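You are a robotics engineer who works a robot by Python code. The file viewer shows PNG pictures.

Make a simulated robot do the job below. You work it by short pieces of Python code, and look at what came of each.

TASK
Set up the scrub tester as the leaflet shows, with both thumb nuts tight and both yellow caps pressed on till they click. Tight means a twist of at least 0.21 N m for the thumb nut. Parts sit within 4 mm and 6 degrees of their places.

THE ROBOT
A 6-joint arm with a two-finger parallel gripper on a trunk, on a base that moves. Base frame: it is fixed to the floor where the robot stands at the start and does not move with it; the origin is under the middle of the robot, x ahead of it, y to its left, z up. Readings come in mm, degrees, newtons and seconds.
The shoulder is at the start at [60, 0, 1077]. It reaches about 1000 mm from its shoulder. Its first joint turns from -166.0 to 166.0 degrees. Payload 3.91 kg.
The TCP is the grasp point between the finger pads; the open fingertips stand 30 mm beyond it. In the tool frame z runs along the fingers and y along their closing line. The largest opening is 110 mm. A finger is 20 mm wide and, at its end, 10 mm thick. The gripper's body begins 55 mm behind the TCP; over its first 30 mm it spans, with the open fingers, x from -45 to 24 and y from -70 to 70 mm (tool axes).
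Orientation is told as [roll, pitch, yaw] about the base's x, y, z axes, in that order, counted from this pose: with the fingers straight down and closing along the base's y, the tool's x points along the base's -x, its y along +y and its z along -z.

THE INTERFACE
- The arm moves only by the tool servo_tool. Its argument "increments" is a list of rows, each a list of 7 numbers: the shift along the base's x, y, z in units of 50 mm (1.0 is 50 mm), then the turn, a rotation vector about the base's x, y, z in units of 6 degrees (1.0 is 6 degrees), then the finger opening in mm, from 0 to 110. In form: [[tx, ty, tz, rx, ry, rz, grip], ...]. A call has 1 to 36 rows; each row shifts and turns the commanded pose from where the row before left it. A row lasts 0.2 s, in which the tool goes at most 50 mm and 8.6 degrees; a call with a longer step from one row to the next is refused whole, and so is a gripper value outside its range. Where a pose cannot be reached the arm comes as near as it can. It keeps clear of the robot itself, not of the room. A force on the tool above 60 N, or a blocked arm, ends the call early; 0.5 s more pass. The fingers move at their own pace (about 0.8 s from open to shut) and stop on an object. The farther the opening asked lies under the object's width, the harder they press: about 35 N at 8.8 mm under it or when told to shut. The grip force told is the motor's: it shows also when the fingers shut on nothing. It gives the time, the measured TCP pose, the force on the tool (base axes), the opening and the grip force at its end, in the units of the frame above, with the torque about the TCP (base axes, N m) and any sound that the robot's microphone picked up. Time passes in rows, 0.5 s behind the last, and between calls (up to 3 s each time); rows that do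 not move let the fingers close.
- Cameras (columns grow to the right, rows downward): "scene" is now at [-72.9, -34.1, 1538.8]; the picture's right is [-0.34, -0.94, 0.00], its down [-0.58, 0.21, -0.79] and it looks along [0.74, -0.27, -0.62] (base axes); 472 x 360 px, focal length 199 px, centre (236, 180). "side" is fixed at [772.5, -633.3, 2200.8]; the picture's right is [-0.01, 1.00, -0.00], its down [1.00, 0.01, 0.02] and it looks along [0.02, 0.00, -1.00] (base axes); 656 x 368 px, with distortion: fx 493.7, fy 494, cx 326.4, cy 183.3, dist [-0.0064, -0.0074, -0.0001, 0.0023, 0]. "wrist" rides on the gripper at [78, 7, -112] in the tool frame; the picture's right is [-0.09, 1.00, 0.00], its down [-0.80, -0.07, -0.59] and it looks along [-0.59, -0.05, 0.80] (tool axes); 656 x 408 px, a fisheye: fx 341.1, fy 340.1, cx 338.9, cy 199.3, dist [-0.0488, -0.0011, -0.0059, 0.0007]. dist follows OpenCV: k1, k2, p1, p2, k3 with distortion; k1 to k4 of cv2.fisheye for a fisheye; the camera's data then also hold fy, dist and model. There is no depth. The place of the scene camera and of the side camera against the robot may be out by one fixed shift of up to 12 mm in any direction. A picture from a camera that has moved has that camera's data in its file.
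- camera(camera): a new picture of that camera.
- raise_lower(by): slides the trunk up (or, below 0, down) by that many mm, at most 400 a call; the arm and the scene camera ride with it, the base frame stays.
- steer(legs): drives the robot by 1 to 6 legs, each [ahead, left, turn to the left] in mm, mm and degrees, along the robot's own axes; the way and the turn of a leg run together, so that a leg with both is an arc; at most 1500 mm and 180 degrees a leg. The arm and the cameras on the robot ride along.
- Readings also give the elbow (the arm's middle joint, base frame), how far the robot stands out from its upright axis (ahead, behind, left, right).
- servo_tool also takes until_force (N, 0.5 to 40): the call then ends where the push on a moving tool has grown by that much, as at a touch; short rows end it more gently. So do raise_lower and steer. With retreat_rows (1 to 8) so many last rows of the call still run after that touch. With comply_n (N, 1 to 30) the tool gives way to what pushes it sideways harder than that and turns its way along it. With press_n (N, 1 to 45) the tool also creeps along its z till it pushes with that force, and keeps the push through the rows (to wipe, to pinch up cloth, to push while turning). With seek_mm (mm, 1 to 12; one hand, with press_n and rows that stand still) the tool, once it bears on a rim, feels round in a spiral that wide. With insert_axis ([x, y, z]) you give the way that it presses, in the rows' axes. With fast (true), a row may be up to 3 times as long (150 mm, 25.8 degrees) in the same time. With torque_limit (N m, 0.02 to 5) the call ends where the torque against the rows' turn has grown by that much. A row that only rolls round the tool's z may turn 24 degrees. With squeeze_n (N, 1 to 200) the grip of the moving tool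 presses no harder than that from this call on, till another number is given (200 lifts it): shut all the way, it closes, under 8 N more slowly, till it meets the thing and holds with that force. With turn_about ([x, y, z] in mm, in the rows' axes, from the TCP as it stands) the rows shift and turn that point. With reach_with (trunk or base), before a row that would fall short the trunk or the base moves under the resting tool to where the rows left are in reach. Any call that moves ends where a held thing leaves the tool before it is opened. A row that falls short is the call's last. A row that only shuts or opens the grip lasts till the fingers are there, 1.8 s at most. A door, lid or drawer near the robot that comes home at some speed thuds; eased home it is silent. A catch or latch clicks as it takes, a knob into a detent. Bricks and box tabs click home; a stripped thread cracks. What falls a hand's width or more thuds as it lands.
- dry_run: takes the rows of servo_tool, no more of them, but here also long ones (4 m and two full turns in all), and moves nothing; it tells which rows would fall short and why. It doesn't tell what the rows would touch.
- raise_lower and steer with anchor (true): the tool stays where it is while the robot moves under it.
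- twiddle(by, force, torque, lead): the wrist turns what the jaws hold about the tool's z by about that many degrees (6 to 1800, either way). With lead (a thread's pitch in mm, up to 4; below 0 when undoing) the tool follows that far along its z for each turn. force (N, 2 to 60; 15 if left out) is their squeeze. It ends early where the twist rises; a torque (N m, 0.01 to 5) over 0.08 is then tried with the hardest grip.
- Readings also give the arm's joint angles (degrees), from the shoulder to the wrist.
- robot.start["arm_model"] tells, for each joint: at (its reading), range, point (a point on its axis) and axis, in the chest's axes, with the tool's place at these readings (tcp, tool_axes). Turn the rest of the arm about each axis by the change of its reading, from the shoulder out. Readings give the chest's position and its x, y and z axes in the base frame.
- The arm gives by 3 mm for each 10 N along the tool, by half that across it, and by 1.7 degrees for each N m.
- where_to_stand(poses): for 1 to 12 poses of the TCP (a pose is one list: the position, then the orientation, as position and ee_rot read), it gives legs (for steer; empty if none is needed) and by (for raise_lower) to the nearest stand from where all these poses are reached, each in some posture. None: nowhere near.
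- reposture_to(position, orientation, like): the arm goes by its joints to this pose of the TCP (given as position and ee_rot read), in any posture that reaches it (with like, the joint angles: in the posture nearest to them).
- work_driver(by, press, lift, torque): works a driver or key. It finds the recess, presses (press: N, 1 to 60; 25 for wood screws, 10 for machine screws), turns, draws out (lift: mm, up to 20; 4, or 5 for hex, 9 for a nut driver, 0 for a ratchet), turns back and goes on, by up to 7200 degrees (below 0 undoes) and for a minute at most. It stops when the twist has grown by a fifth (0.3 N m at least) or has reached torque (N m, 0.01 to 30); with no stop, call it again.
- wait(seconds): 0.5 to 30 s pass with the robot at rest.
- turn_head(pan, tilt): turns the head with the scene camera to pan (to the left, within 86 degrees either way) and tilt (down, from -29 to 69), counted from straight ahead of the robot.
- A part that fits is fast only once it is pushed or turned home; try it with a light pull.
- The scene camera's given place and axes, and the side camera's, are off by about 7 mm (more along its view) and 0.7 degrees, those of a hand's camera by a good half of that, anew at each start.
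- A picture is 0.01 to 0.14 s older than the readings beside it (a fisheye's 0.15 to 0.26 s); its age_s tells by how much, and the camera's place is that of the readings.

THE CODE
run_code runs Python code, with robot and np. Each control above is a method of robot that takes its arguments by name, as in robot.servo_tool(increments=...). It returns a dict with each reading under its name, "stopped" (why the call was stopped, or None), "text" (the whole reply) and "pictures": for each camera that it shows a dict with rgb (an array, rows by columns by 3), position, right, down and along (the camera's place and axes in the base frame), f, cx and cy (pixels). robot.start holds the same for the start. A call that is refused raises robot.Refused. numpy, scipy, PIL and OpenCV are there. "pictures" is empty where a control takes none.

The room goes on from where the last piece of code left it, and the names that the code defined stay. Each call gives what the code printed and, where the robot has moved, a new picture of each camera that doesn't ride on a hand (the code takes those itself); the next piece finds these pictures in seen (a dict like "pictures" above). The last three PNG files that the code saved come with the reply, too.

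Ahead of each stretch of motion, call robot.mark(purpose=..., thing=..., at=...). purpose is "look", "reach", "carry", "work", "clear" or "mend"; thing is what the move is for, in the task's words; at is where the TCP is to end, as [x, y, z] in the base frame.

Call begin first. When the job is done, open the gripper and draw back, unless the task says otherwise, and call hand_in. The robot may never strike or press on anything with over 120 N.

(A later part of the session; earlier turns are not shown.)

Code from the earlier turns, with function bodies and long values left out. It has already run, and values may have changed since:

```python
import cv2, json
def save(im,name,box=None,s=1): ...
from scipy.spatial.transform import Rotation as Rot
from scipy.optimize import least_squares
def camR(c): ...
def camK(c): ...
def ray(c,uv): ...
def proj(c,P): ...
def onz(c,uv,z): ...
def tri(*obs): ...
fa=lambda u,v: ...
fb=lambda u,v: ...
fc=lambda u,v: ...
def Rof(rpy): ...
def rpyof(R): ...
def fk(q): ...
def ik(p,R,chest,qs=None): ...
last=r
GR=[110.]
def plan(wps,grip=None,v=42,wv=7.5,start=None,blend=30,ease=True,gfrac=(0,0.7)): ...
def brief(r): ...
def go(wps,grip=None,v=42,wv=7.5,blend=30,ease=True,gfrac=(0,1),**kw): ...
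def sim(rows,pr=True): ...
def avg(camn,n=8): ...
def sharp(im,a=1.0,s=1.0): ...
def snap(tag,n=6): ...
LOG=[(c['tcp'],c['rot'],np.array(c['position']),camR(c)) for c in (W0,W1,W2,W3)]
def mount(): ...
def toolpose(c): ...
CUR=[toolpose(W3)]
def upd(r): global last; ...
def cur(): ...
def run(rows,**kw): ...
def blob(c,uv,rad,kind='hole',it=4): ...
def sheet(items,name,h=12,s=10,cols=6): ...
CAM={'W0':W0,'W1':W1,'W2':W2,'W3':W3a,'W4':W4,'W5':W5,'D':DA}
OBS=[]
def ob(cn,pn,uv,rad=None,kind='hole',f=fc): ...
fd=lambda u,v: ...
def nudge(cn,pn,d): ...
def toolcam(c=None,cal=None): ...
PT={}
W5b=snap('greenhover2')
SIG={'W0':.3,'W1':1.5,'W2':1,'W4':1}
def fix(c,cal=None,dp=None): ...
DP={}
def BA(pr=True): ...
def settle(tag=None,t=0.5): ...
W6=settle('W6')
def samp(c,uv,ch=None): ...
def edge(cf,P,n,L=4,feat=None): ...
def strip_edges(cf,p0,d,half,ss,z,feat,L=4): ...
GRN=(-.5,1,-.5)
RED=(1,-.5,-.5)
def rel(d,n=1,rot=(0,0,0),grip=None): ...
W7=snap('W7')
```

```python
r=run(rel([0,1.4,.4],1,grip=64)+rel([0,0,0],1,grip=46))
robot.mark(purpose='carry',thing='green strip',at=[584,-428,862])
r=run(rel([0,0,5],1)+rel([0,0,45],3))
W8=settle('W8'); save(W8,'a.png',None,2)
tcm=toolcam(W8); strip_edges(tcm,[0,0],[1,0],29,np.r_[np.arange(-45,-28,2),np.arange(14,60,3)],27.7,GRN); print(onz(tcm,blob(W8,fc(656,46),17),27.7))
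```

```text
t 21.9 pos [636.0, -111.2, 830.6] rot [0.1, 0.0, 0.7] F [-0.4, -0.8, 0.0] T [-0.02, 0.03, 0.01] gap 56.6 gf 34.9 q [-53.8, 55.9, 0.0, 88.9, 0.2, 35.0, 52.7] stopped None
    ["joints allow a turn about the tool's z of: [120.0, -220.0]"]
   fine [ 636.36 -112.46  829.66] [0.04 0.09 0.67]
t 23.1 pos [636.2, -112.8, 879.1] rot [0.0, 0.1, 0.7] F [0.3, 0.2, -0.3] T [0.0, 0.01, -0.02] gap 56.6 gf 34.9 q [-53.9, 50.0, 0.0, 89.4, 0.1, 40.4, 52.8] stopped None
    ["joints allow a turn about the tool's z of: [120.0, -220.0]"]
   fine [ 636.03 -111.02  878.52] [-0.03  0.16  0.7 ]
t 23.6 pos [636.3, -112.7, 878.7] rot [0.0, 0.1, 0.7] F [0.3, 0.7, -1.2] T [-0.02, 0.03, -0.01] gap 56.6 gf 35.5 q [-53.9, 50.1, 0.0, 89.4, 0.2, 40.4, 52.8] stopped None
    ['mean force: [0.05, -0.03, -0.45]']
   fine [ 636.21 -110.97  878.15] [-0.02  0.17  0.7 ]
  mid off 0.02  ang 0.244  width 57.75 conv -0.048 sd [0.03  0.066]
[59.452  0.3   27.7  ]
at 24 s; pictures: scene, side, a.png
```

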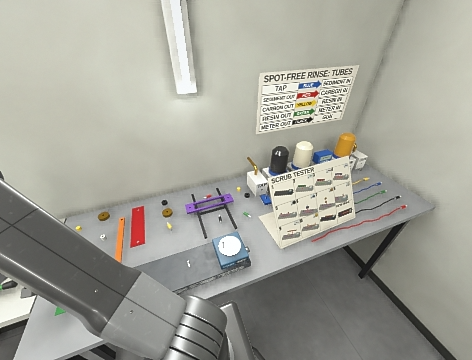

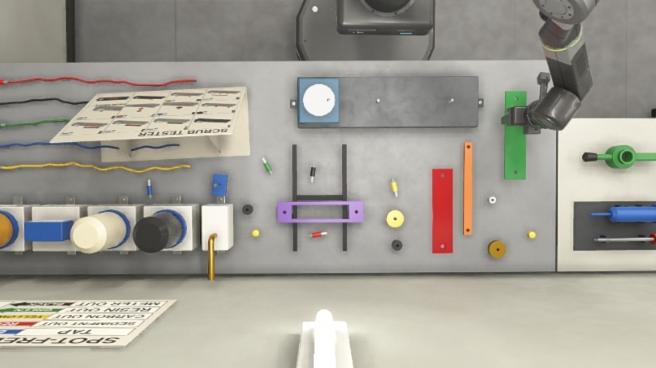

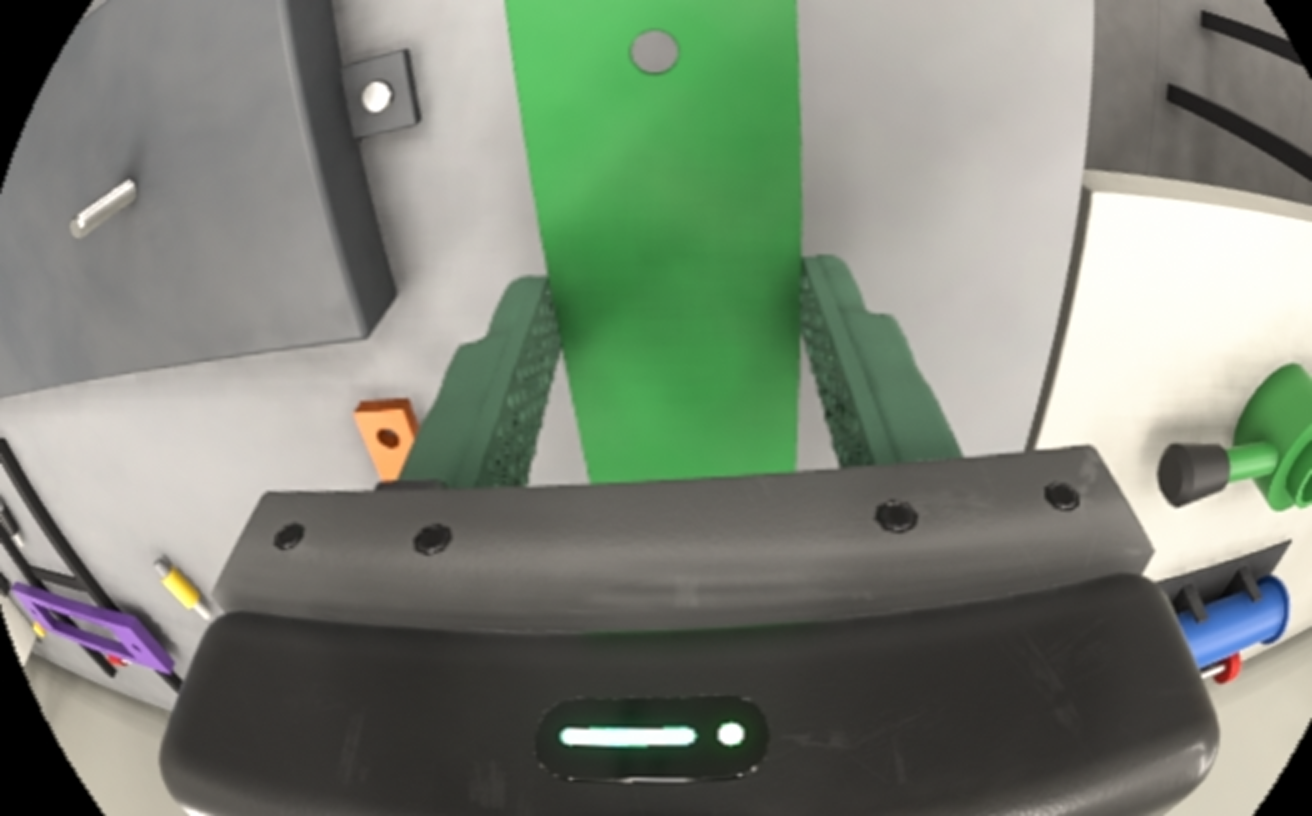

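```python
def ang(v): return np.degrees(np.arctan2(v[1],v[0]))
aS=ang(PT['sR']-PT['sL']); yaw=aS+0.244
Rg=Rof([0,0,yaw]); hg=np.array([59.45,.3,0]); pg=PT['sL']-Rg@hg; pg[2]=896
print(yaw,pg)
rows=plan([((630,-135,915),[0,0,-10]),((pg[0],pg[1]+12,915),Rg),(pg,Rg)])
print(robot.dry_run(increments=rows)['text'])
robot.mark(purpose='carry',thing='green strip',at=[583,-347,858])
run(rows)
W9=settle('W9'); save(W9,'a.png',None,2); save(W9,'b.png',(297,0,357,55),14)
```

```text
-89.0866610686893 [ 583.229 -347.261  896.   ]
every row is in reach
t 26.8 pos [582.8, -349.5, 898.4] rot [0.3, -0.4, -88.8] F [-0.6, 0.1, -0.5] T [0.03, 0.04, 0.05] gap 56.6 gf 35.0 q [-35.3, 36.2, 0.0, 120.7, -1.2, 23.0, 124.9] stopped None
    ["joints allow a turn about the tool's z of: [50.0, -290.0]"]
   fine [ 582.69 -350.18  897.75] [  0.35  -0.35 -88.87]
t 27.3 pos [582.5, -349.4, 898.7] rot [0.3, -0.4, -88.8] F [0.1, -0.3, -1.9] T [0.02, 0.02, 0.03] gap 56.6 gf 35.2 q [-35.4, 36.1, 0.0, 120.7, -1.2, 23.1, 124.9] stopped None
    ['mean force: [0.01, -0.14, -0.82]']
   fine [ 582.39 -350.    898.13] [  0.34  -0.38 -88.79]
at 27 s; pictures: scene, side, a.png, b.png
```

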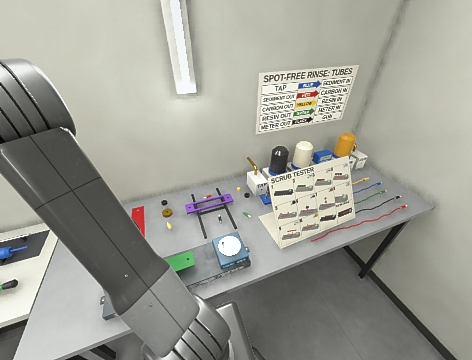

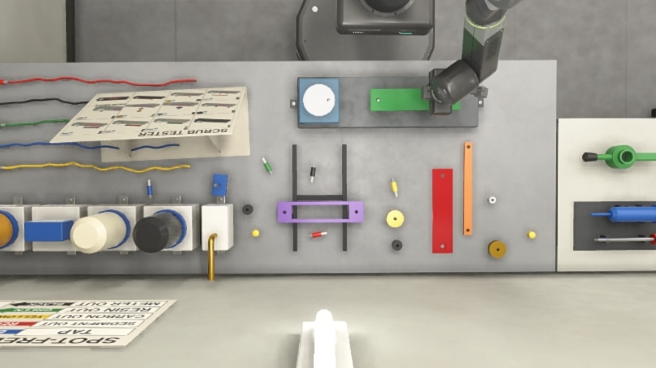

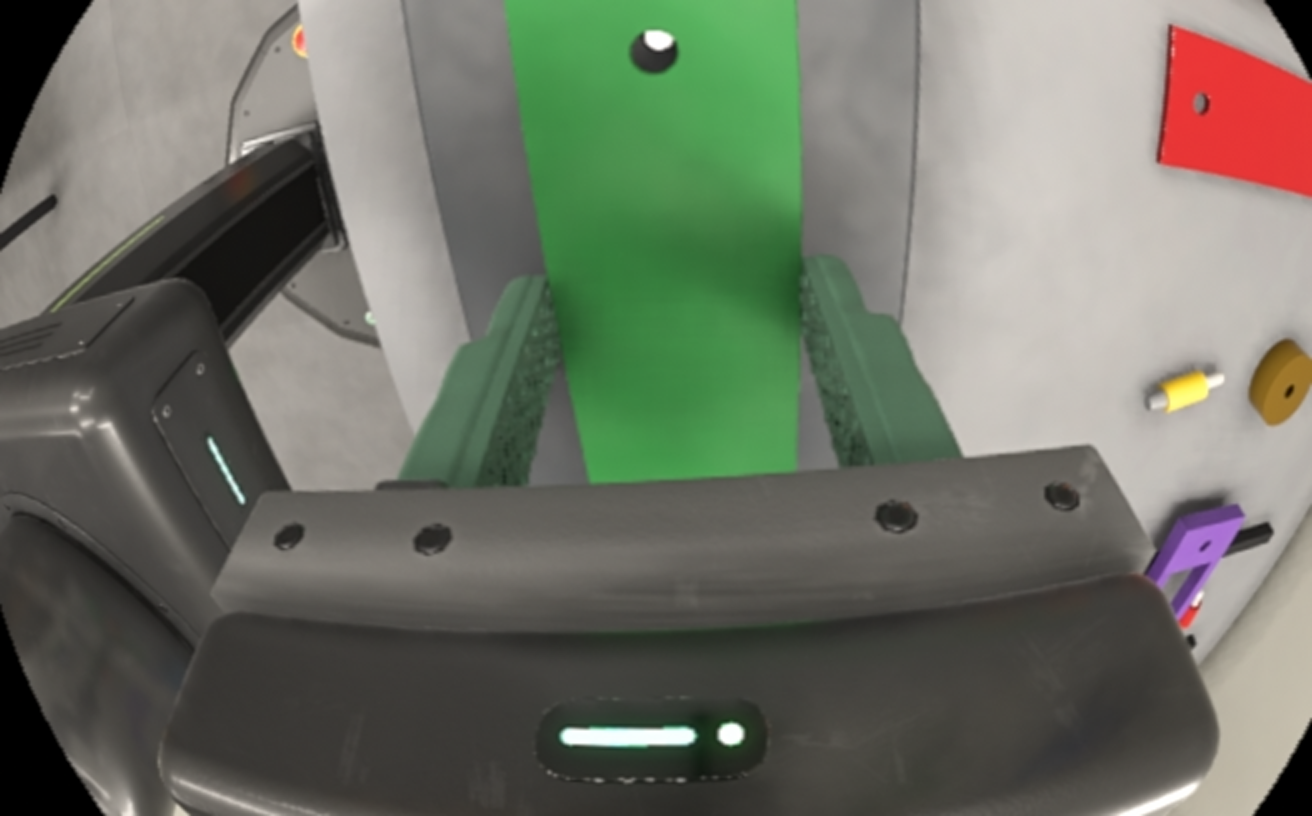

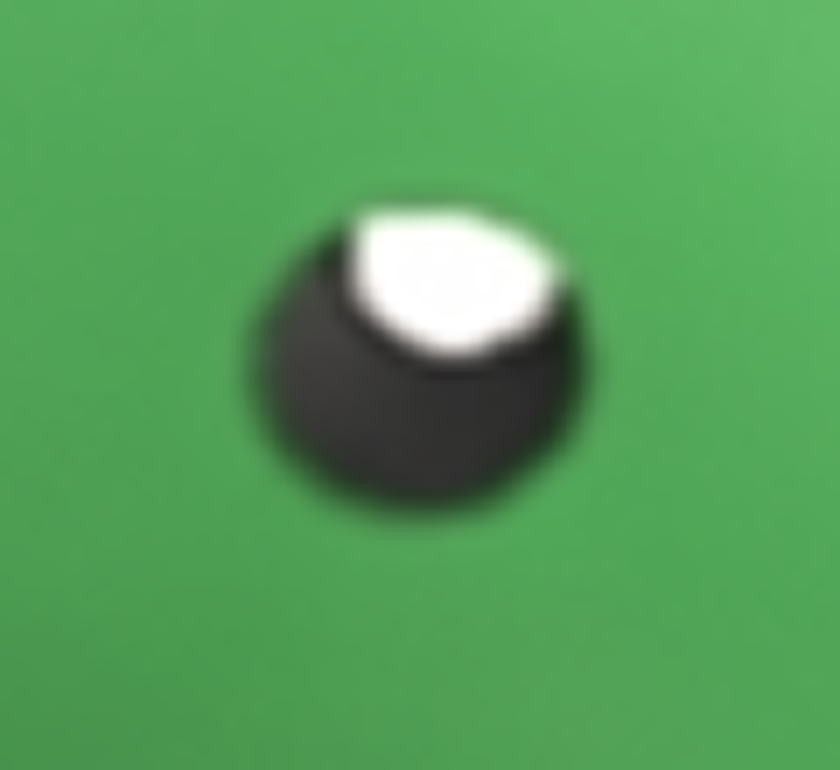

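```python
I_=lambda u,v:(u,v)
ob('W9','sL',(329.1,17.6),f=I_);ob('W9','rN',(1202,104),8);ob('W9','wR',(1289,391),5,'dark');ob('W9','pL',(1205,546),4.5,'dark')
ob('W8','bolt',(377,96),11,'bright');ob('W8','oN',(387,438),8,'dark');ob('W8','sL',(77,229))
OBS[:]=[o for o in OBS if o[:2]!=('W0','gF')]
for k in ('W5b','W6','W8','W9'):SIG[k]=.4
BA()
sheet([(CAM[a],uv,a+' '+b) for a,b,uv in OBS if a in('W8','W9')],'a.png',h=12,s=10,cols=4)
for cn,ss in (('W4',np.arange(-100,120,5)),('W2',np.arange(-150,180,5)),('W9',np.arange(-105,-30,2))):
    print(cn); strip_edges(fix(CAM[cn],None,DP[cn]),(PT['sL']+PT['sR'])/2,PT['sR']-PT['sL'],70,ss,828,None)
Dn,_=avg('side',10); 
uv=blob(Dn,(378.5,100),4); print(uv,onz(fix(Dn),uv,871))
strip_edges(fix(Dn),PT['sR'],PT['sR']-PT['sL'],29,np.arange(-100,15,2),871,GRN,8)
strip_edges(fix(W9,None,DP['W9']),PT['sL'],PT['sR']-PT['sL'],29,np.r_[np.arange(0,45,2),np.arange(88,104,2)],870.5,GRN)
save(Dn,'b.png',(360,75,500,130),10)
```

```text
cost 47.7 W [-1.789 -0.232  0.567 -0.148  0.323 -0.513] [0.45  0.176 0.851 0.141 0.107 0.11 ] 
D [ 5.026 -3.042 -0.568  0.433 -0.021 -0.32 ] I [ 0.075  0.789 -1.97  -0.26   0.075] [0.173 0.874 0.487 0.131 0.599] F [ 1.096 -0.021 -0.16 ] rms 0.17 0.32
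{'W0': [-0.17, 0.16, -0.17], 'W1': [0.88, -3.05, 0.98], 'W2': [0.57, 0.83, 1.05], 'W4': [0.95, -0.27, -0.97], 'W5b': [0.45, 1.06, -0.04], 'W6': [0.05, -0.38, 0.01], 'W9': [0.01, 0.24, -0.28], 'W8': [-0.56, -1.79, 0.67]}
bolt [ 581.39 -195.58  807.4 ] [('W0', [-0.2, -0.5]), ('D', [0.1, 0.3]), ('W5b', [0.1, 0.0]), ('W6', [-0.1, -0.2]), ('W8', [-0.0, 0.2])]
gF [ 777.31 -111.39  802.86] [('W1', [-0.1, -0.1]), ('W2', [0.0, 0.0]), ('D', [0.0, -0.2]), ('W5b', [0.0, 0.0])]
gN [ 577.03 -113.69  802.86] [('W0', [-0.0, -0.2]), ('W2', [0.1, 0.3]), ('W4', [-0.2, -0.0]), ('D', [0.0, -0.1]), ('W5b', [0.1, -0.1]), ('W6', [-0.0, 0.2])]
oF [ 941.48 -225.91  807.4 ] [('W1', [0.0, -0.1]), ('D', [-0.0, 0.0])]
oN [ 705.82 -227.48  807.4 ] [('W0', [0.2, -0.3]), ('W1', [0.0, -0.1]), ('W2', [0.1, 0.1]), ('D', [-0.0, 0.0]), ('W8', [-0.1, 0.1])]
pL [ 889.64 -542.98  824.98] [('D', [-0.0, -0.1]), ('W0', [0.2, 0.2]), ('W5b', [-0.0, 0.1]), ('W9', [-0.0, -0.1])]
pR [ 892.43 -743.2   825.73] [('W1', [-0.1, 0.0]), ('D', [0.0, 0.1]), ('W5b', [-0.2, -0.2])]
rF [ 987.99 -295.85  803.02] [('D', [0.0, 0.1]), ('W1', [-0.1, -0.3])]
rN [ 787.75 -298.37  803.  ] [('D', [-0.1, 0.1]), ('W1', [0.0, 0.1]), ('W2', [0.9, -0.4]), ('W9', [0.0, 0.1])]
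sL [ 582.46 -287.82  858.77] [('W0', [0.2, 0.1]), ('W2', [-0.2, 0.1]), ('W4', [0.1, 0.0]), ('D', [-0.0, 0.0]), ('W5b', [0.2, 0.2]), ('W9', [-0.0, -0.1]), ('W8', [-0.2, -0.3])]
sR [ 584.8  -488.06  858.76] [('W0', [-0.0, 0.4]), ('W2', [-0.3, -0.0]), ('W4', [0.0, -0.0]), ('D', [0.0, -0.1]), ('W5b', [-0.0, 0.0])]
wL [ 994.46 -143.06  816.86] [('W1', [-0.0, 0.3]), ('D', [0.0, -0.1])]
wR [ 909.42 -433.62  816.87] [('W1', [0.1, 0.1]), ('D', [-0.1, -0.0]), ('W9', [-0.1, -0.1])]
W4
  mid off -0.32  ang 0.052  width 139.88 conv 0.059 sd [0.124 0.208]
W2
  mid off 0.28  ang 0.283  width 139.53 conv -0.322 sd [0.872 0.251]
W9
  mid off 0.18  ang 0.065  width 139.35 conv -0.038 sd [0.048 0.048]
[377.672  99.39 ] [ 585.087 -490.358  871.   ]
  mid off 0.48  ang 0.546  width 58.91 conv 0.444 sd [0.099 0.137]
  mid off -0.86  ang 0.265  width 57.92 conv 0.203 sd [0.032 0.069]
at 27 s; pictures: a.png, b.png
```

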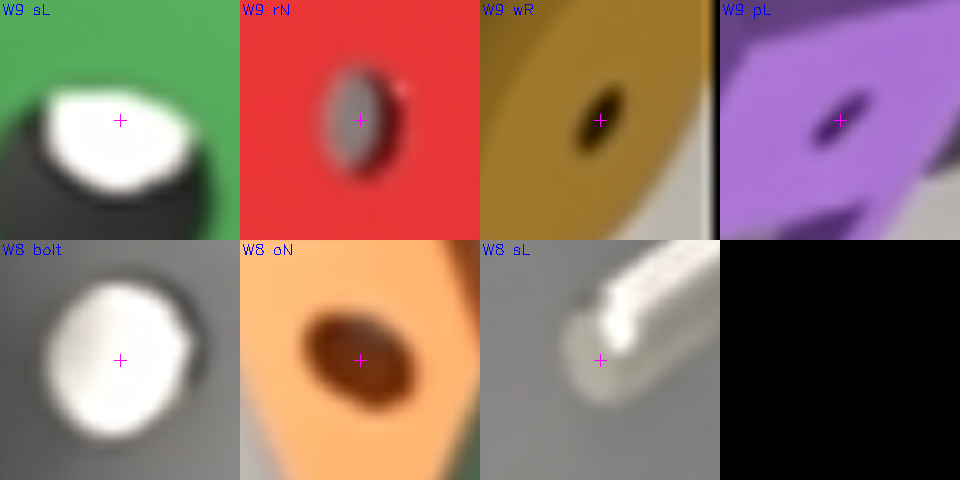

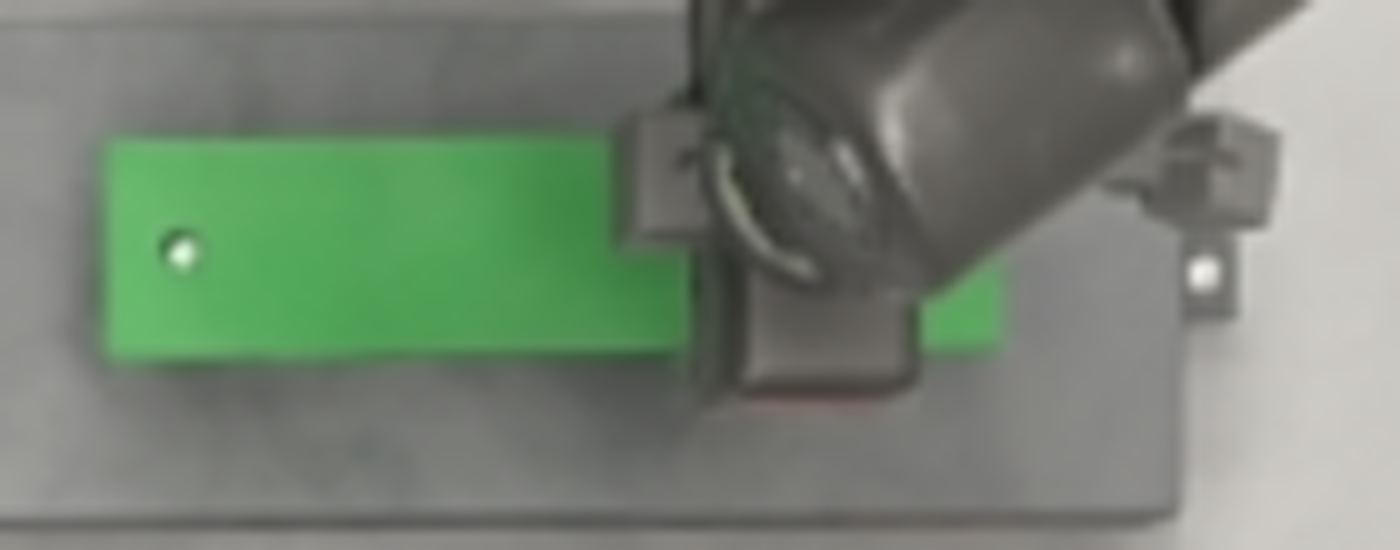

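```python
def step_to(p,R=None,n=2,grip=None):
    p0,R0_=cur(); R=R0_ if R is None else R
    return rel(np.array(p)-p0,n,Rot.from_matrix(R@R0_.T).as_rotvec(degrees=True),grip)
hg=onz(toolcam(W9),blob(W8,fc(656,46),17),27.7); print(hg)
T=onz(fix(W9),(329.1,17.6),858.8); print(T)
Rg=Rof([0,0,-89.04]); pg=T-Rg@hg; pg[2]=892; print(pg)
run(step_to(pg,Rg))
W10=settle('W10'); save(W10,'b.png',(297,0,357,55),14)
print(proj(fix(W10),PT['sL']))
strip_edges(fix(W10),PT['sL'],PT['sR']-PT['sL'],69.7,np.arange(-5,68,2),828,None)
strip_edges(fix(W10),PT['sL'],PT['sR']-PT['sL'],29,np.r_[np.arange(0,45,2),np.arange(88,102,2)],cur()[0][2]-27.7,GRN)
```

```text
[59.85   0.329 27.7  ]
[ 582.444 -288.106  858.8  ]
[ 583.118 -347.954  892.   ]
t 28.2 pos [584.2, -346.3, 891.2] rot [-0.1, 0.4, -89.3] F [0.0, 0.9, -0.8] T [-0.01, -0.03, -0.04] gap 56.6 gf 35.2 q [-35.0, 37.4, 0.0, 120.0, 0.7, 22.4, 123.3] stopped None
    ["joints allow a turn about the tool's z of: [50.0, -290.0]"]
   fine [ 584.04 -346.5   892.24] [ -0.07   0.27 -89.39]
t 28.7 pos [584.4, -346.1, 891.2] rot [-0.1, 0.4, -89.3] F [-1.1, 0.0, -1.9] T [0.03, -0.03, 0.02] gap 56.6 gf 35.1 q [-35.0, 37.4, 0.0, 120.0, 0.7, 22.4, 123.3] stopped None
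    ['mean force: [-0.13, -0.18, -0.5]']
   fine [ 584.22 -346.28  892.17] [ -0.05   0.28 -89.38]
[324.285  27.457]
  mid off 0.11  ang 0.017  width 140.44 conv -0.058 sd [0.058 0.057]
  mid off 1.33  ang -0.312  width 58.43 conv -0.073 sd [0.032 0.061]
at 29 s; pictures: scene, side, b.png
```

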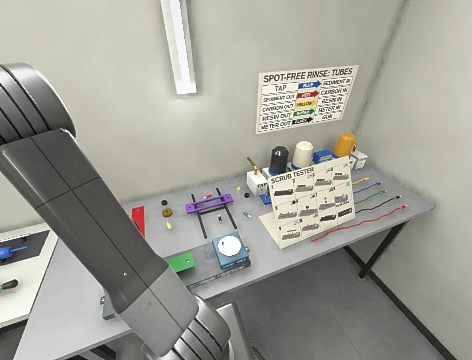

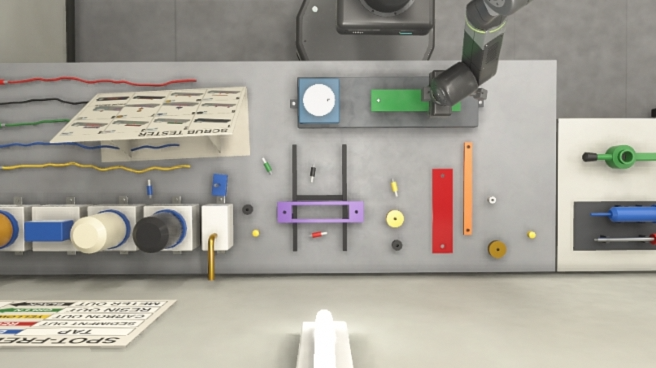

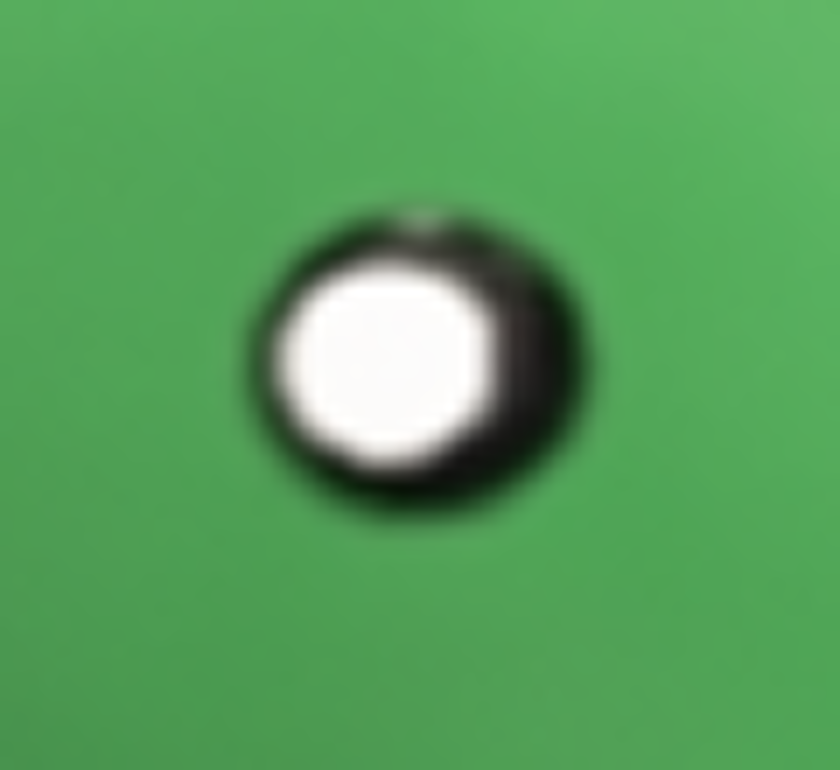

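```python
T=onz(fix(W10),(324.0,25.5),858.8); p,R=cur(); print(T,p+R@hg)
def chk(tag,feat=GRN,zt=27.7):
    c=settle(tag); p,R=cur()
    a=strip_edges(fix(c),PT['sL'],PT['sR']-PT['sL'],69.7,np.arange(-5,66,2),828.5,None)
    b=strip_edges(fix(c),PT['sL'],PT['sR']-PT['sL'],29,np.r_[np.arange(0,45,2),np.arange(88,102,2)],p[2]-zt,feat)
    return c
run(rel([-.7,-.7,-1.5],1,(0,0,.25))+rel([0,0,-8],4),until_force=4)
W11=chk('W11'); save(W11,'b.png',(297,0,357,55),14)
Dn,_=avg('side',6);save(Dn,'a.png',(360,75,500,130),10)
```

```text
[ 582.41  -286.918  858.8  ] [ 583.875 -286.299  864.764]
t 29.9 pos [584.1, -348.0, 889.4] rot [-0.1, 0.2, -88.9] F [-0.9, 0.5, -0.2] T [-0.04, 0.03, -0.03] gap 56.6 gf 35.4 q [-34.8, 37.8, 0.0, 120.1, 0.6, 22.1, 122.7] stopped stopped in row 4: the force on the tool changed by as much as was asked; the commanded pose now lies on the row's line, as far along as the tool got
    ["joints allow a turn about the tool's z of: [50.0, -290.0]", "stopped in row 4: the force on the tool changed by as much as was asked; the commanded pose now lies on the row's line, as far along as the tool got"]
   fine [ 584.03 -347.83  889.76] [ -0.18   0.28 -88.95]
t 30.5 pos [584.0, -346.9, 889.3] rot [-0.1, 0.2, -88.9] F [-0.6, -0.2, -0.3] T [-0.08, 0.07, -0.02] gap 56.6 gf 35.5 q [-35.0, 37.8, 0.0, 120.1, 0.4, 22.0, 123.1] stopped None
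    ['mean force: [-0.1, 0.09, 0.18]']
   fine [ 584.37 -347.78  888.41] [ -0.12   0.13 -88.84]
  mid off 0.56  ang 0.105  width 138.69 conv -0.019 sd [0.038 0.051]
  mid off 0.89  ang 0.215  width 58.34 conv 0.012 sd [0.028 0.053]
at 30 s; pictures: scene, side, b.png, a.png
```

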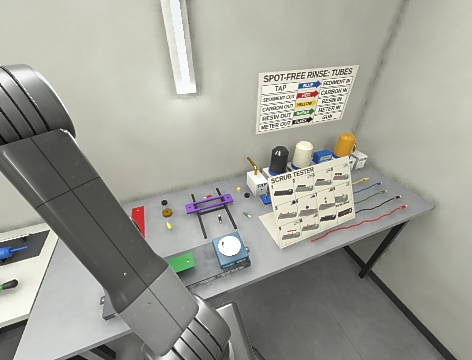

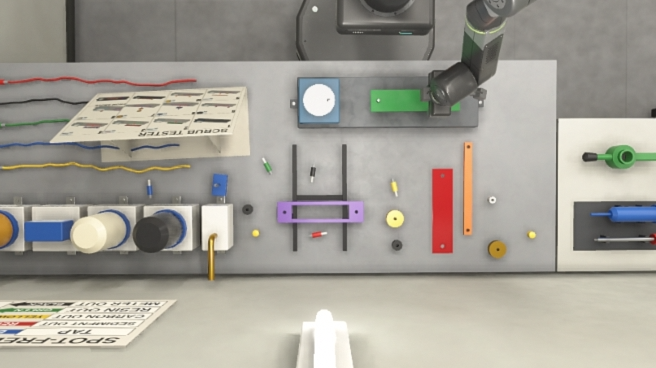

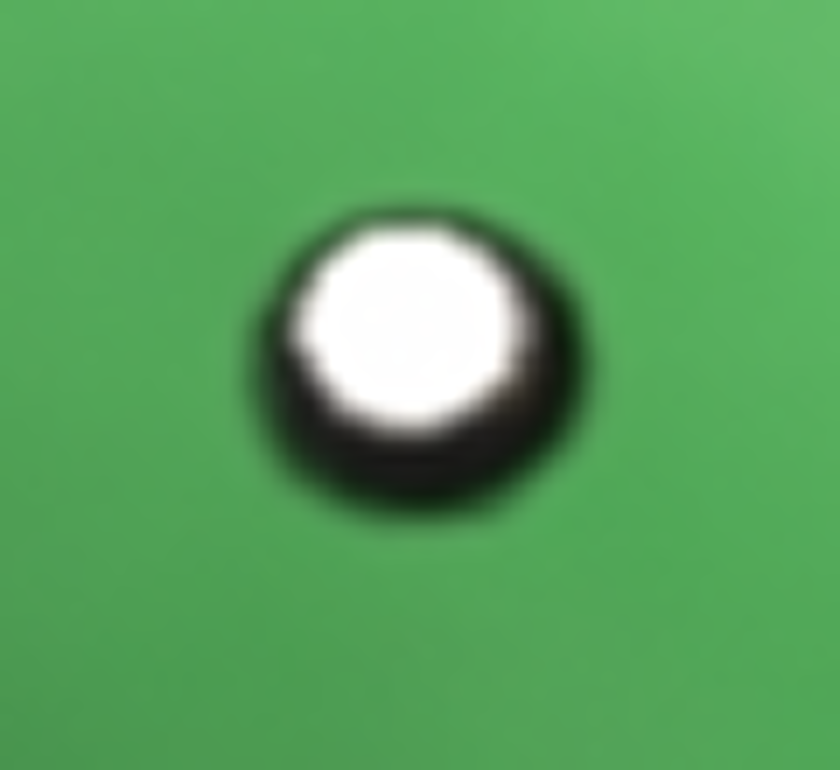

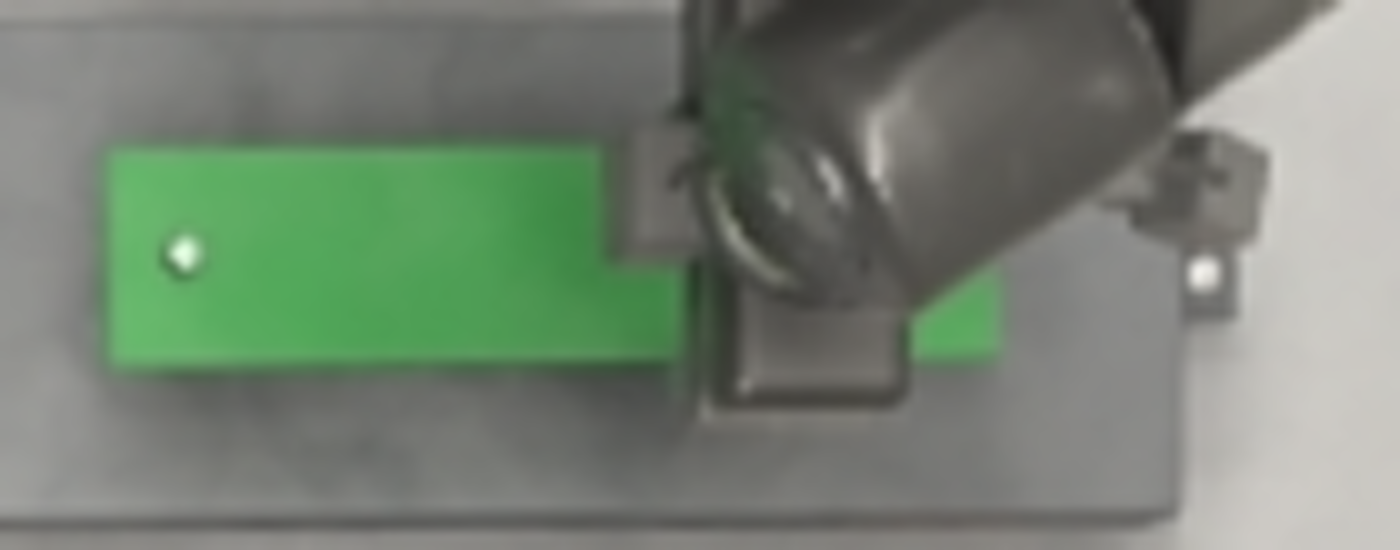

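```python
run(rel([-.6,.55,0],1)+rel([0,0,-8],4),until_force=5)
W11=chk('W11'); save(W11,'b.png',(297,0,357,55),14)
Dn,_=avg('side',6);save(Dn,'a.png',(360,75,500,130),10)
```

```text
t 31.8 pos [582.2, -346.6, 882.6] rot [-0.1, 0.3, -88.9] F [0.1, -0.5, -1.0] T [0.03, -0.03, -0.01] gap 56.6 gf 34.8 q [-35.0, 39.3, 0.0, 120.3, 0.8, 20.3, 122.7] stopped None
    ["joints allow a turn about the tool's z of: [50.0, -290.0]"]
   fine [ 583.94 -347.63  881.23] [ -0.13   0.39 -88.71]
t 32.3 pos [582.2, -346.6, 882.8] rot [-0.1, 0.3, -88.9] F [-0.6, -0.1, -0.2] T [0.02, 0.02, 0.04] gap 56.6 gf 34.8 q [-35.0, 39.3, 0.0, 120.3, 0.9, 20.3, 122.7] stopped None
    ['mean force: [0.21, -0.26, -0.64]']
   fine [ 583.84 -347.66  881.48] [ -0.14   0.39 -88.72]
  mid off 0.96  ang 0.159  width 139.81 conv -0.204 sd [0.042 0.04 ]
  mid off 0.37  ang 0.366  width 58.43 conv -0.105 sd [0.031 0.052]
at 32 s; pictures: scene, side, b.png, a.png
```

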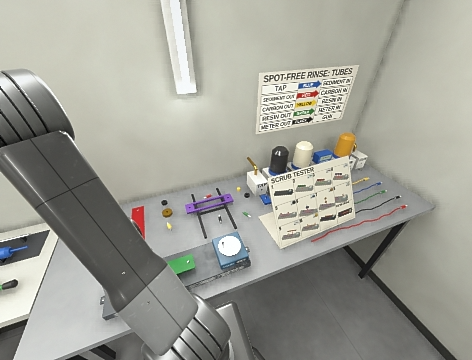

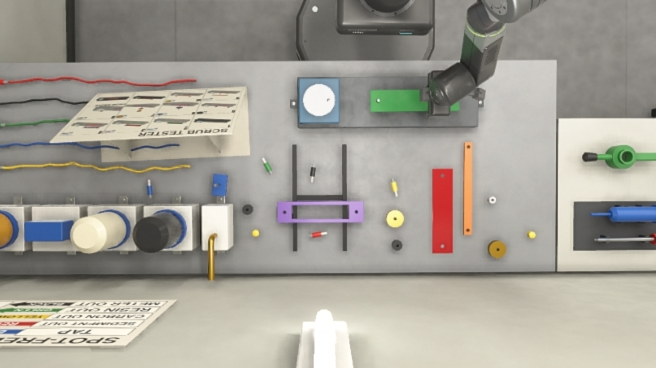

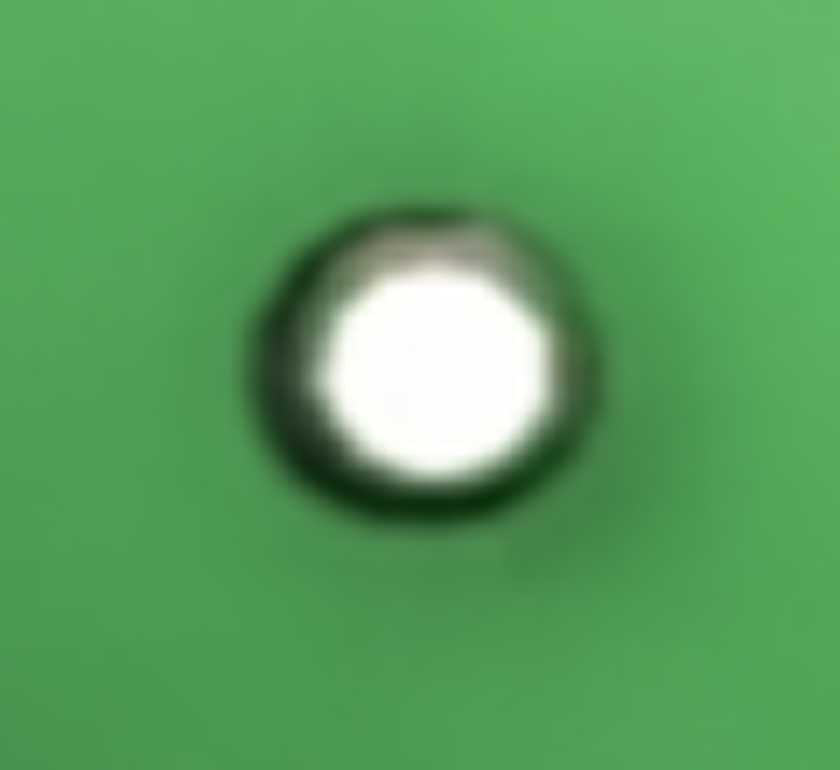

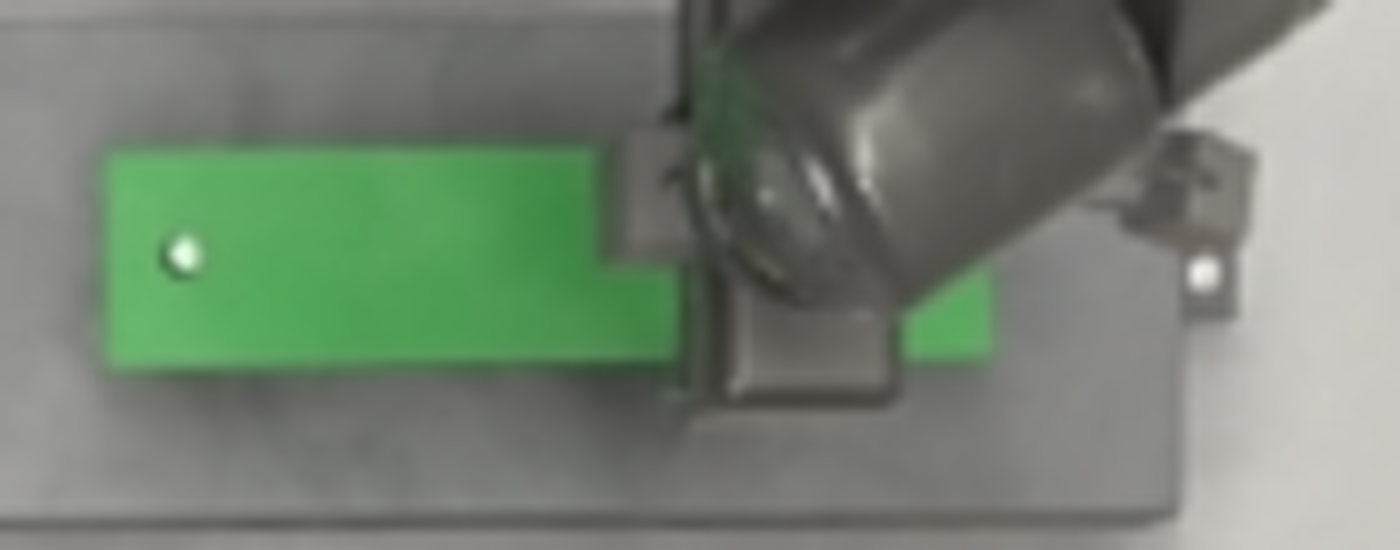

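```python
def upd(r):
    global last
    last=r; c=robot.camera(camera='wrist')['pictures']['wrist']
    LOG.append((np.array(r['position']),np.array(r['ee_rot']),np.array(c['position']),camR(c)))
    p,R=toolpose(c)
    CUR[0]=((p+np.array(r['position']))/2,Rot.from_matrix([R,Rof(r['ee_rot'])]).mean().as_matrix()); brief(r); print('   cam',p.round(2),rpyof(R).round(2),'avg',CUR[0][0].round(2),rpyof(CUR[0][1]).round(2))
def brief(r):
    print('t',r.get('time_s'),'pos',r['position'],'rot',r['ee_rot'],'F',r['contact_force'],'T',r['ft_torque'],'gap',r['finger_gap'],'gf',r['finger_force'],'q',r['joint angles'])
    known=('time_s','position','ee_rot','contact_force','ft_torque','finger_gap','finger_force','joint angles','elbow','trunk travel','robot x','stands out','chest','head pan','joints allow')
    ex=[l for l in r['text'].split('\n') if not l.startswith(known)]
    if ex: print('   ',ex)
run(rel([0,0,-19],5)+rel([0,0,-6],4),until_force=5)
W12=snap('W12'); save(W12,'a.png',None,2)
```

```text
t 34.6 pos [583.5, -346.7, 860.9] rot [-0.1, 0.2, -88.9] F [-1.0, 0.9, -0.6] T [0.04, 0.0, -0.07] gap 56.6 gf 34.6 q [-35.1, 43.0, 0.0, 120.1, 0.9, 16.7, 122.7]
    ["stopped in row 9: the force on the tool changed by as much as was asked; the commanded pose now lies on the row's line, as far along as the tool got"]
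   cam [ 582.59 -346.51  860.4 ] [ -0.11   0.31 -88.77] avg [ 583.05 -346.6   860.65] [ -0.11   0.26 -88.83]
at 35 s; pictures: scene, side, a.png
```

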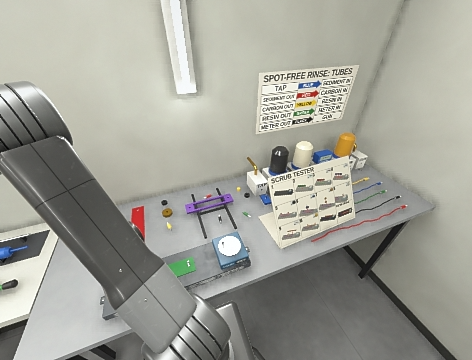

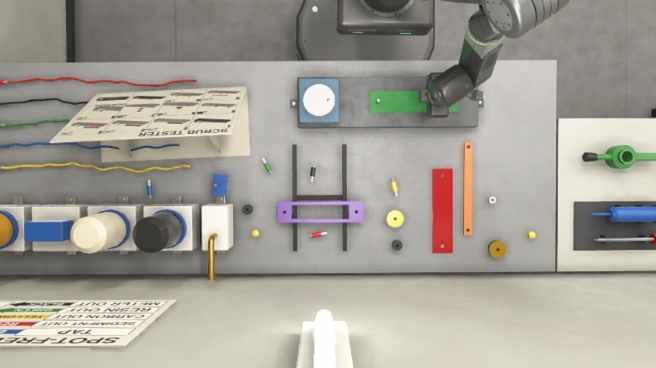

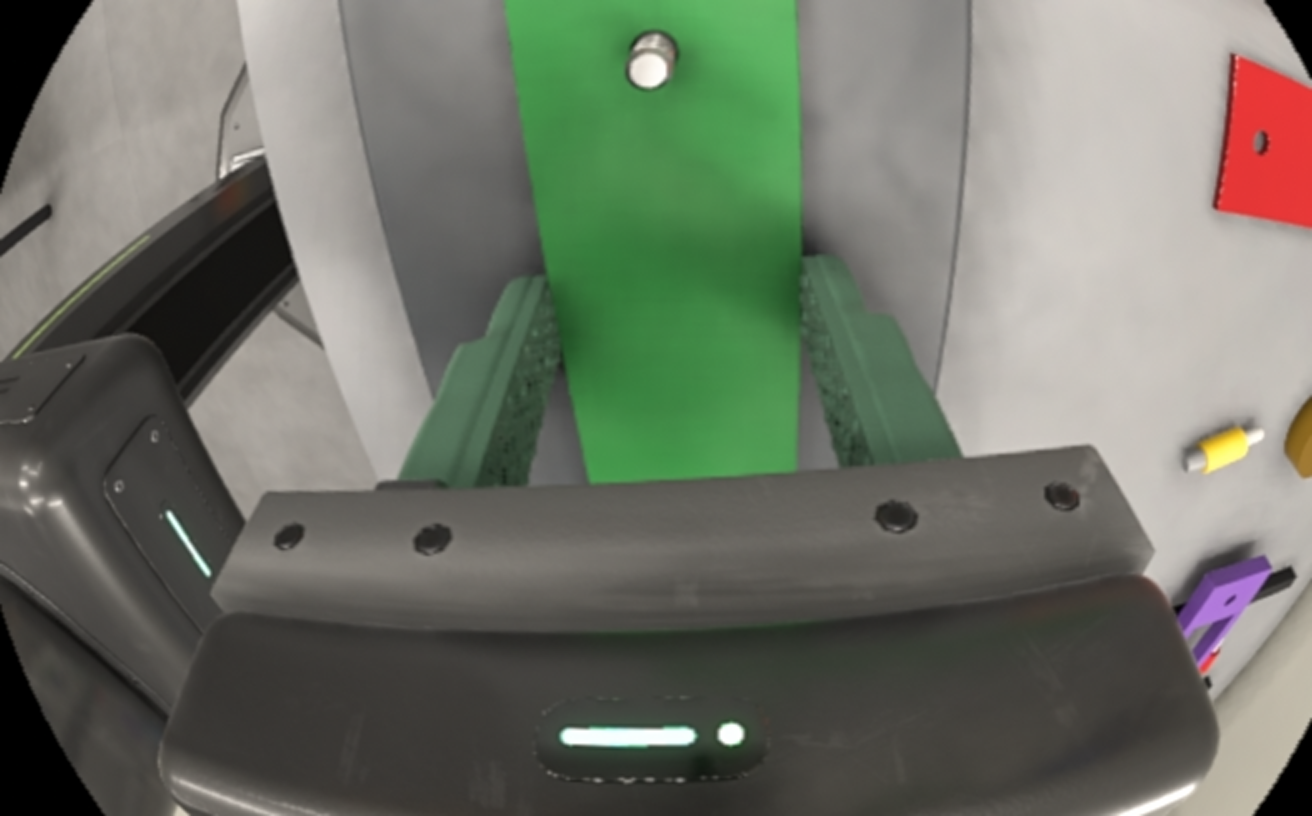

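```python
G_DONE=cur()
robot.mark(purpose='clear',thing='green strip',at=[583,-347,905])
run(rel([0,0,0],1,grip=72))
robot.mark(purpose='reach',thing='red strip',at=[848,-298,830])
p,R=cur()
go([((p[0],p[1],915),None),((847.7,-297.6,900),[0,0,.72]),((847.7,-297.6,837),None)],blend=25)
W13=settle('W13'); save(W13,'a.png',None,2)
z=cur()[0][2]-802.5
tcm=toolcam(W13); e=strip_edges(tcm,[0,0],[1,0],29,np.arange(-45,60,3),z,RED); print(onz(tcm,blob(W13,fc(656,42),17),z))
```

```text
t 35.3 pos [583.7, -347.0, 860.4] rot [-0.2, 0.2, -88.9] F [-0.2, 0.0, 0.3] T [-0.04, -0.01, -0.01] gap 71.9 gf 0.1 q [-35.0, 43.2, 0.0, 120.1, 0.9, 16.7, 122.7]
    ['mean force: [0.0, 0.34, 0.05]']
   cam [ 583.79 -345.34  859.71] [ -0.07   0.32 -88.9 ] avg [ 583.75 -346.17  860.05] [ -0.14   0.26 -88.9 ]
t 39.1 pos [847.3, -295.9, 836.4] rot [0.0, 0.0, 0.7] F [0.3, 0.7, -0.4] T [0.01, -0.03, -0.01] gap 71.9 gf 0.0 q [-24.2, 61.5, 0.0, 72.2, 0.0, 46.2, 23.2]
   cam [ 847.52 -297.86  836.06] [-0.04  0.    0.65] avg [ 847.41 -296.88  836.23] [-0.02  0.    0.67]
t 39.6 pos [847.2, -296.1, 836.6] rot [0.0, 0.0, 0.7] F [0.1, 0.6, -0.3] T [0.0, -0.01, 0.02] gap 71.9 gf 0.1 q [-24.2, 61.5, 0.0, 72.2, 0.0, 46.3, 23.2]
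    ['mean force: [-0.21, -0.18, 0.11]']
   cam [ 847.36 -298.01  836.24] [-0.06  0.03  0.66] avg [ 847.28 -297.06  836.42] [-0.03  0.01  0.68]
  mid off -0.17  ang 0.020  width 58.52 conv -0.012 sd [0.063 0.058]
[63.265  0.399 33.919]
at 40 s; pictures: scene, side, a.png
```

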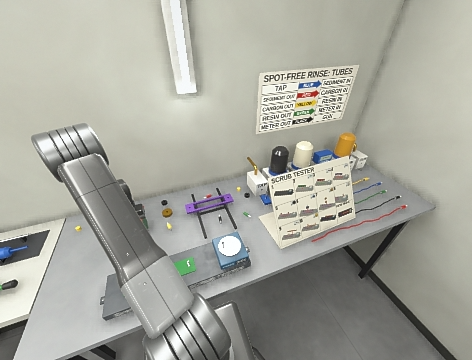

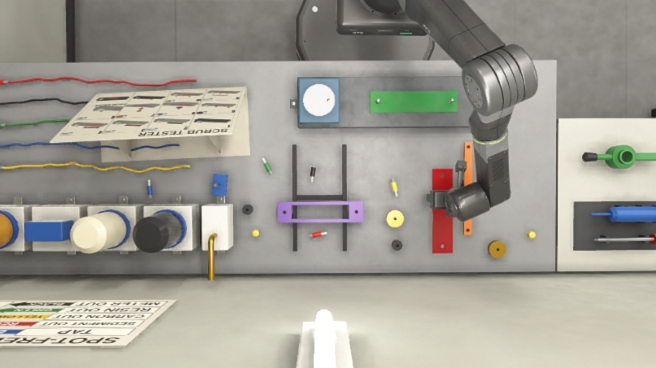

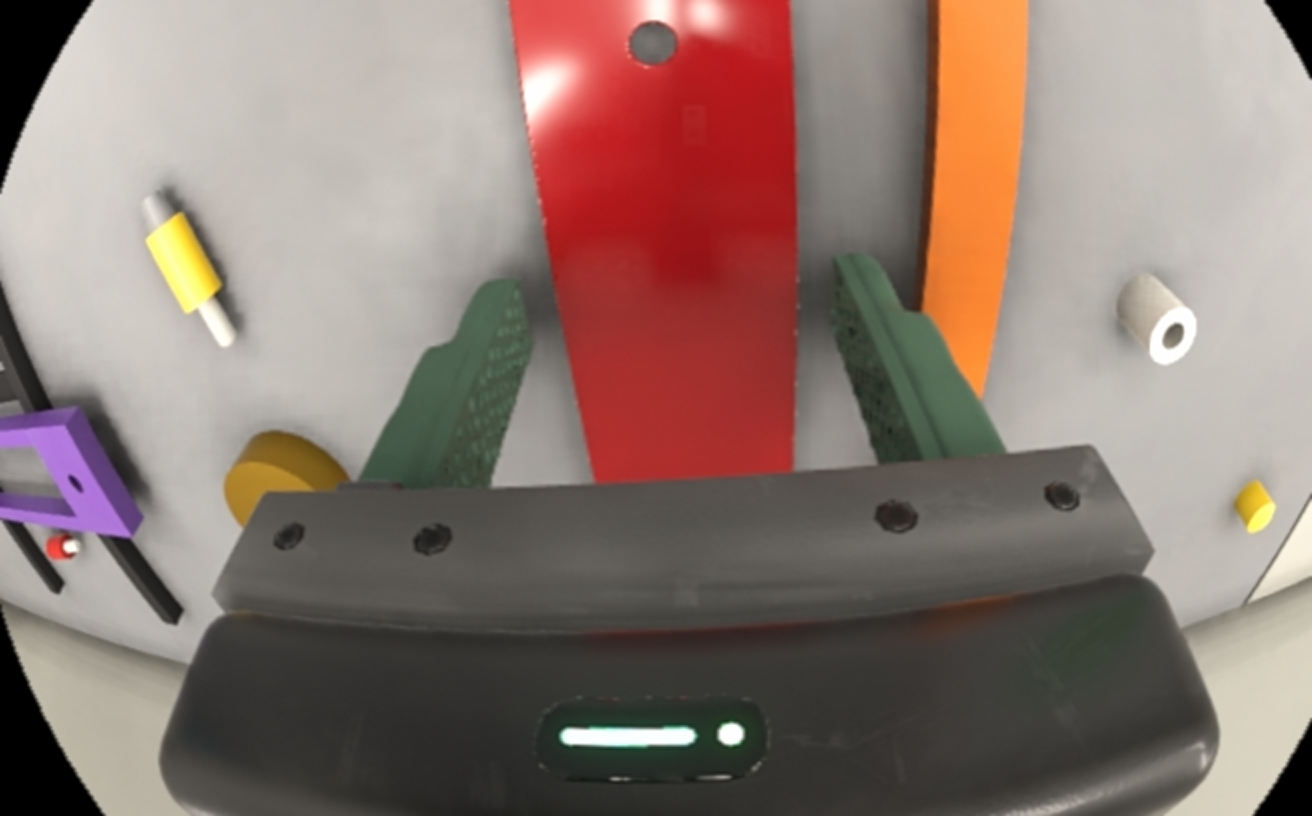

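```python
def circ(cf,c0,r,L=1.5,feat=None,a0=0,a1=360,fixr=False,it=3,pr=True):
    c0=np.array(c0,float); r_=r
    for _ in range(it):
        a=np.radians(np.linspace(a0,a1,48,endpoint=False)); N=np.c_[np.cos(a),np.sin(a),0*a]
        E,st=edge(cf,c0+r_*N,N,L,feat); ok=st>.25*np.median(st)
        s=least_squares(lambda x:np.r_[np.hypot(*(E[ok,:2]-x[:2]).T)-x[2],(x[2]-r)*(100 if fixr else 0)],[c0[0],c0[1],r_],loss='soft_l1',f_scale=.1)
        c0[:2]=s.x[:2]; r_=s.x[2]
    if pr: print('  circ',c0.round(2),'dia %.2f res %.2f'%(2*r_,np.median(np.abs(s.fun))))
    return c0,r_
def ring(cf,c0,r):
    a=np.linspace(0,2*np.pi,60); return proj(cf,np.array(c0)+r*np.c_[np.cos(a),np.sin(a),0*a])
circ(tcm,onz(tcm,fc(653,43),z),4.6,feat=RED)
run(rel([0,0,-3.5],1)+rel([0,0,-5],5),until_force=3)
run(rel([0,0,.2],1,grip=62)+rel([0,0,0],1,grip=46))
robot.mark(purpose='carry',thing='red strip',at=[583,-347,864])
r=run(rel([0,0,5],1)+rel([0,0,30],2))
W14=snap('W14'); save(W14,'a.png',None,2)
tcm=toolcam(W14); e=strip_edges(tcm,[0,0],[1,0],29,np.r_[np.arange(-45,-28,2),np.arange(14,60,3)],27.2,RED); hr,_=circ(tcm,onz(tcm,fc(653,47),27.2),4.6,feat=RED)
```

```text
circ [61.   -0.13 33.92] dia 9.53 res 0.06
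t 41.5 pos [848.5, -297.4, 829.1] rot [0.0, 0.0, 0.7] F [0.5, -0.6, -0.1] T [-0.03, 0.01, -0.01] gap 71.9 gf 0.1 q [-24.1, 62.0, 0.0, 72.1, 0.0, 45.7, 23.1]
    ["stopped in row 6: the force on the tool changed by as much as was asked; the commanded pose now lies on the row's line, as far along as the tool got"]
   cam [ 847.54 -296.99  829.63] [0.08 0.15 0.57] avg [ 848.02 -297.19  829.37] [0.04 0.07 0.64]
t 42.5 pos [848.5, -297.4, 829.2] rot [0.0, 0.1, 0.7] F [-0.2, 0.5, -0.3] T [-0.01, -0.02, 0.02] gap 57.5 gf 35.0 q [-24.1, 62.0, 0.0, 72.1, 0.0, 45.8, 23.1]
   cam [ 847.53 -297.05  829.78] [0.03 0.17 0.6 ] avg [ 848.01 -297.23  829.49] [0.02 0.14 0.65]
t 43.6 pos [846.9, -296.8, 865.5] rot [-0.1, 0.3, 0.8] F [0.4, 0.2, -0.8] T [-0.01, 0.06, 0.04] gap 57.5 gf 34.9 q [-24.3, 58.5, 0.0, 72.3, 0.0, 49.5, 23.3]
   cam [ 847.19 -295.17  866.46] [-0.11  0.24  0.69] avg [ 847.04 -295.99  865.98] [-0.1   0.27  0.75]
  mid off 0.05  ang -0.301  width 58.10 conv -0.055 sd [0.074 0.06 ]
  circ [60.55 -0.16 27.2 ] dia 9.30 res 0.07
at 44 s; pictures: scene, side, a.png
```

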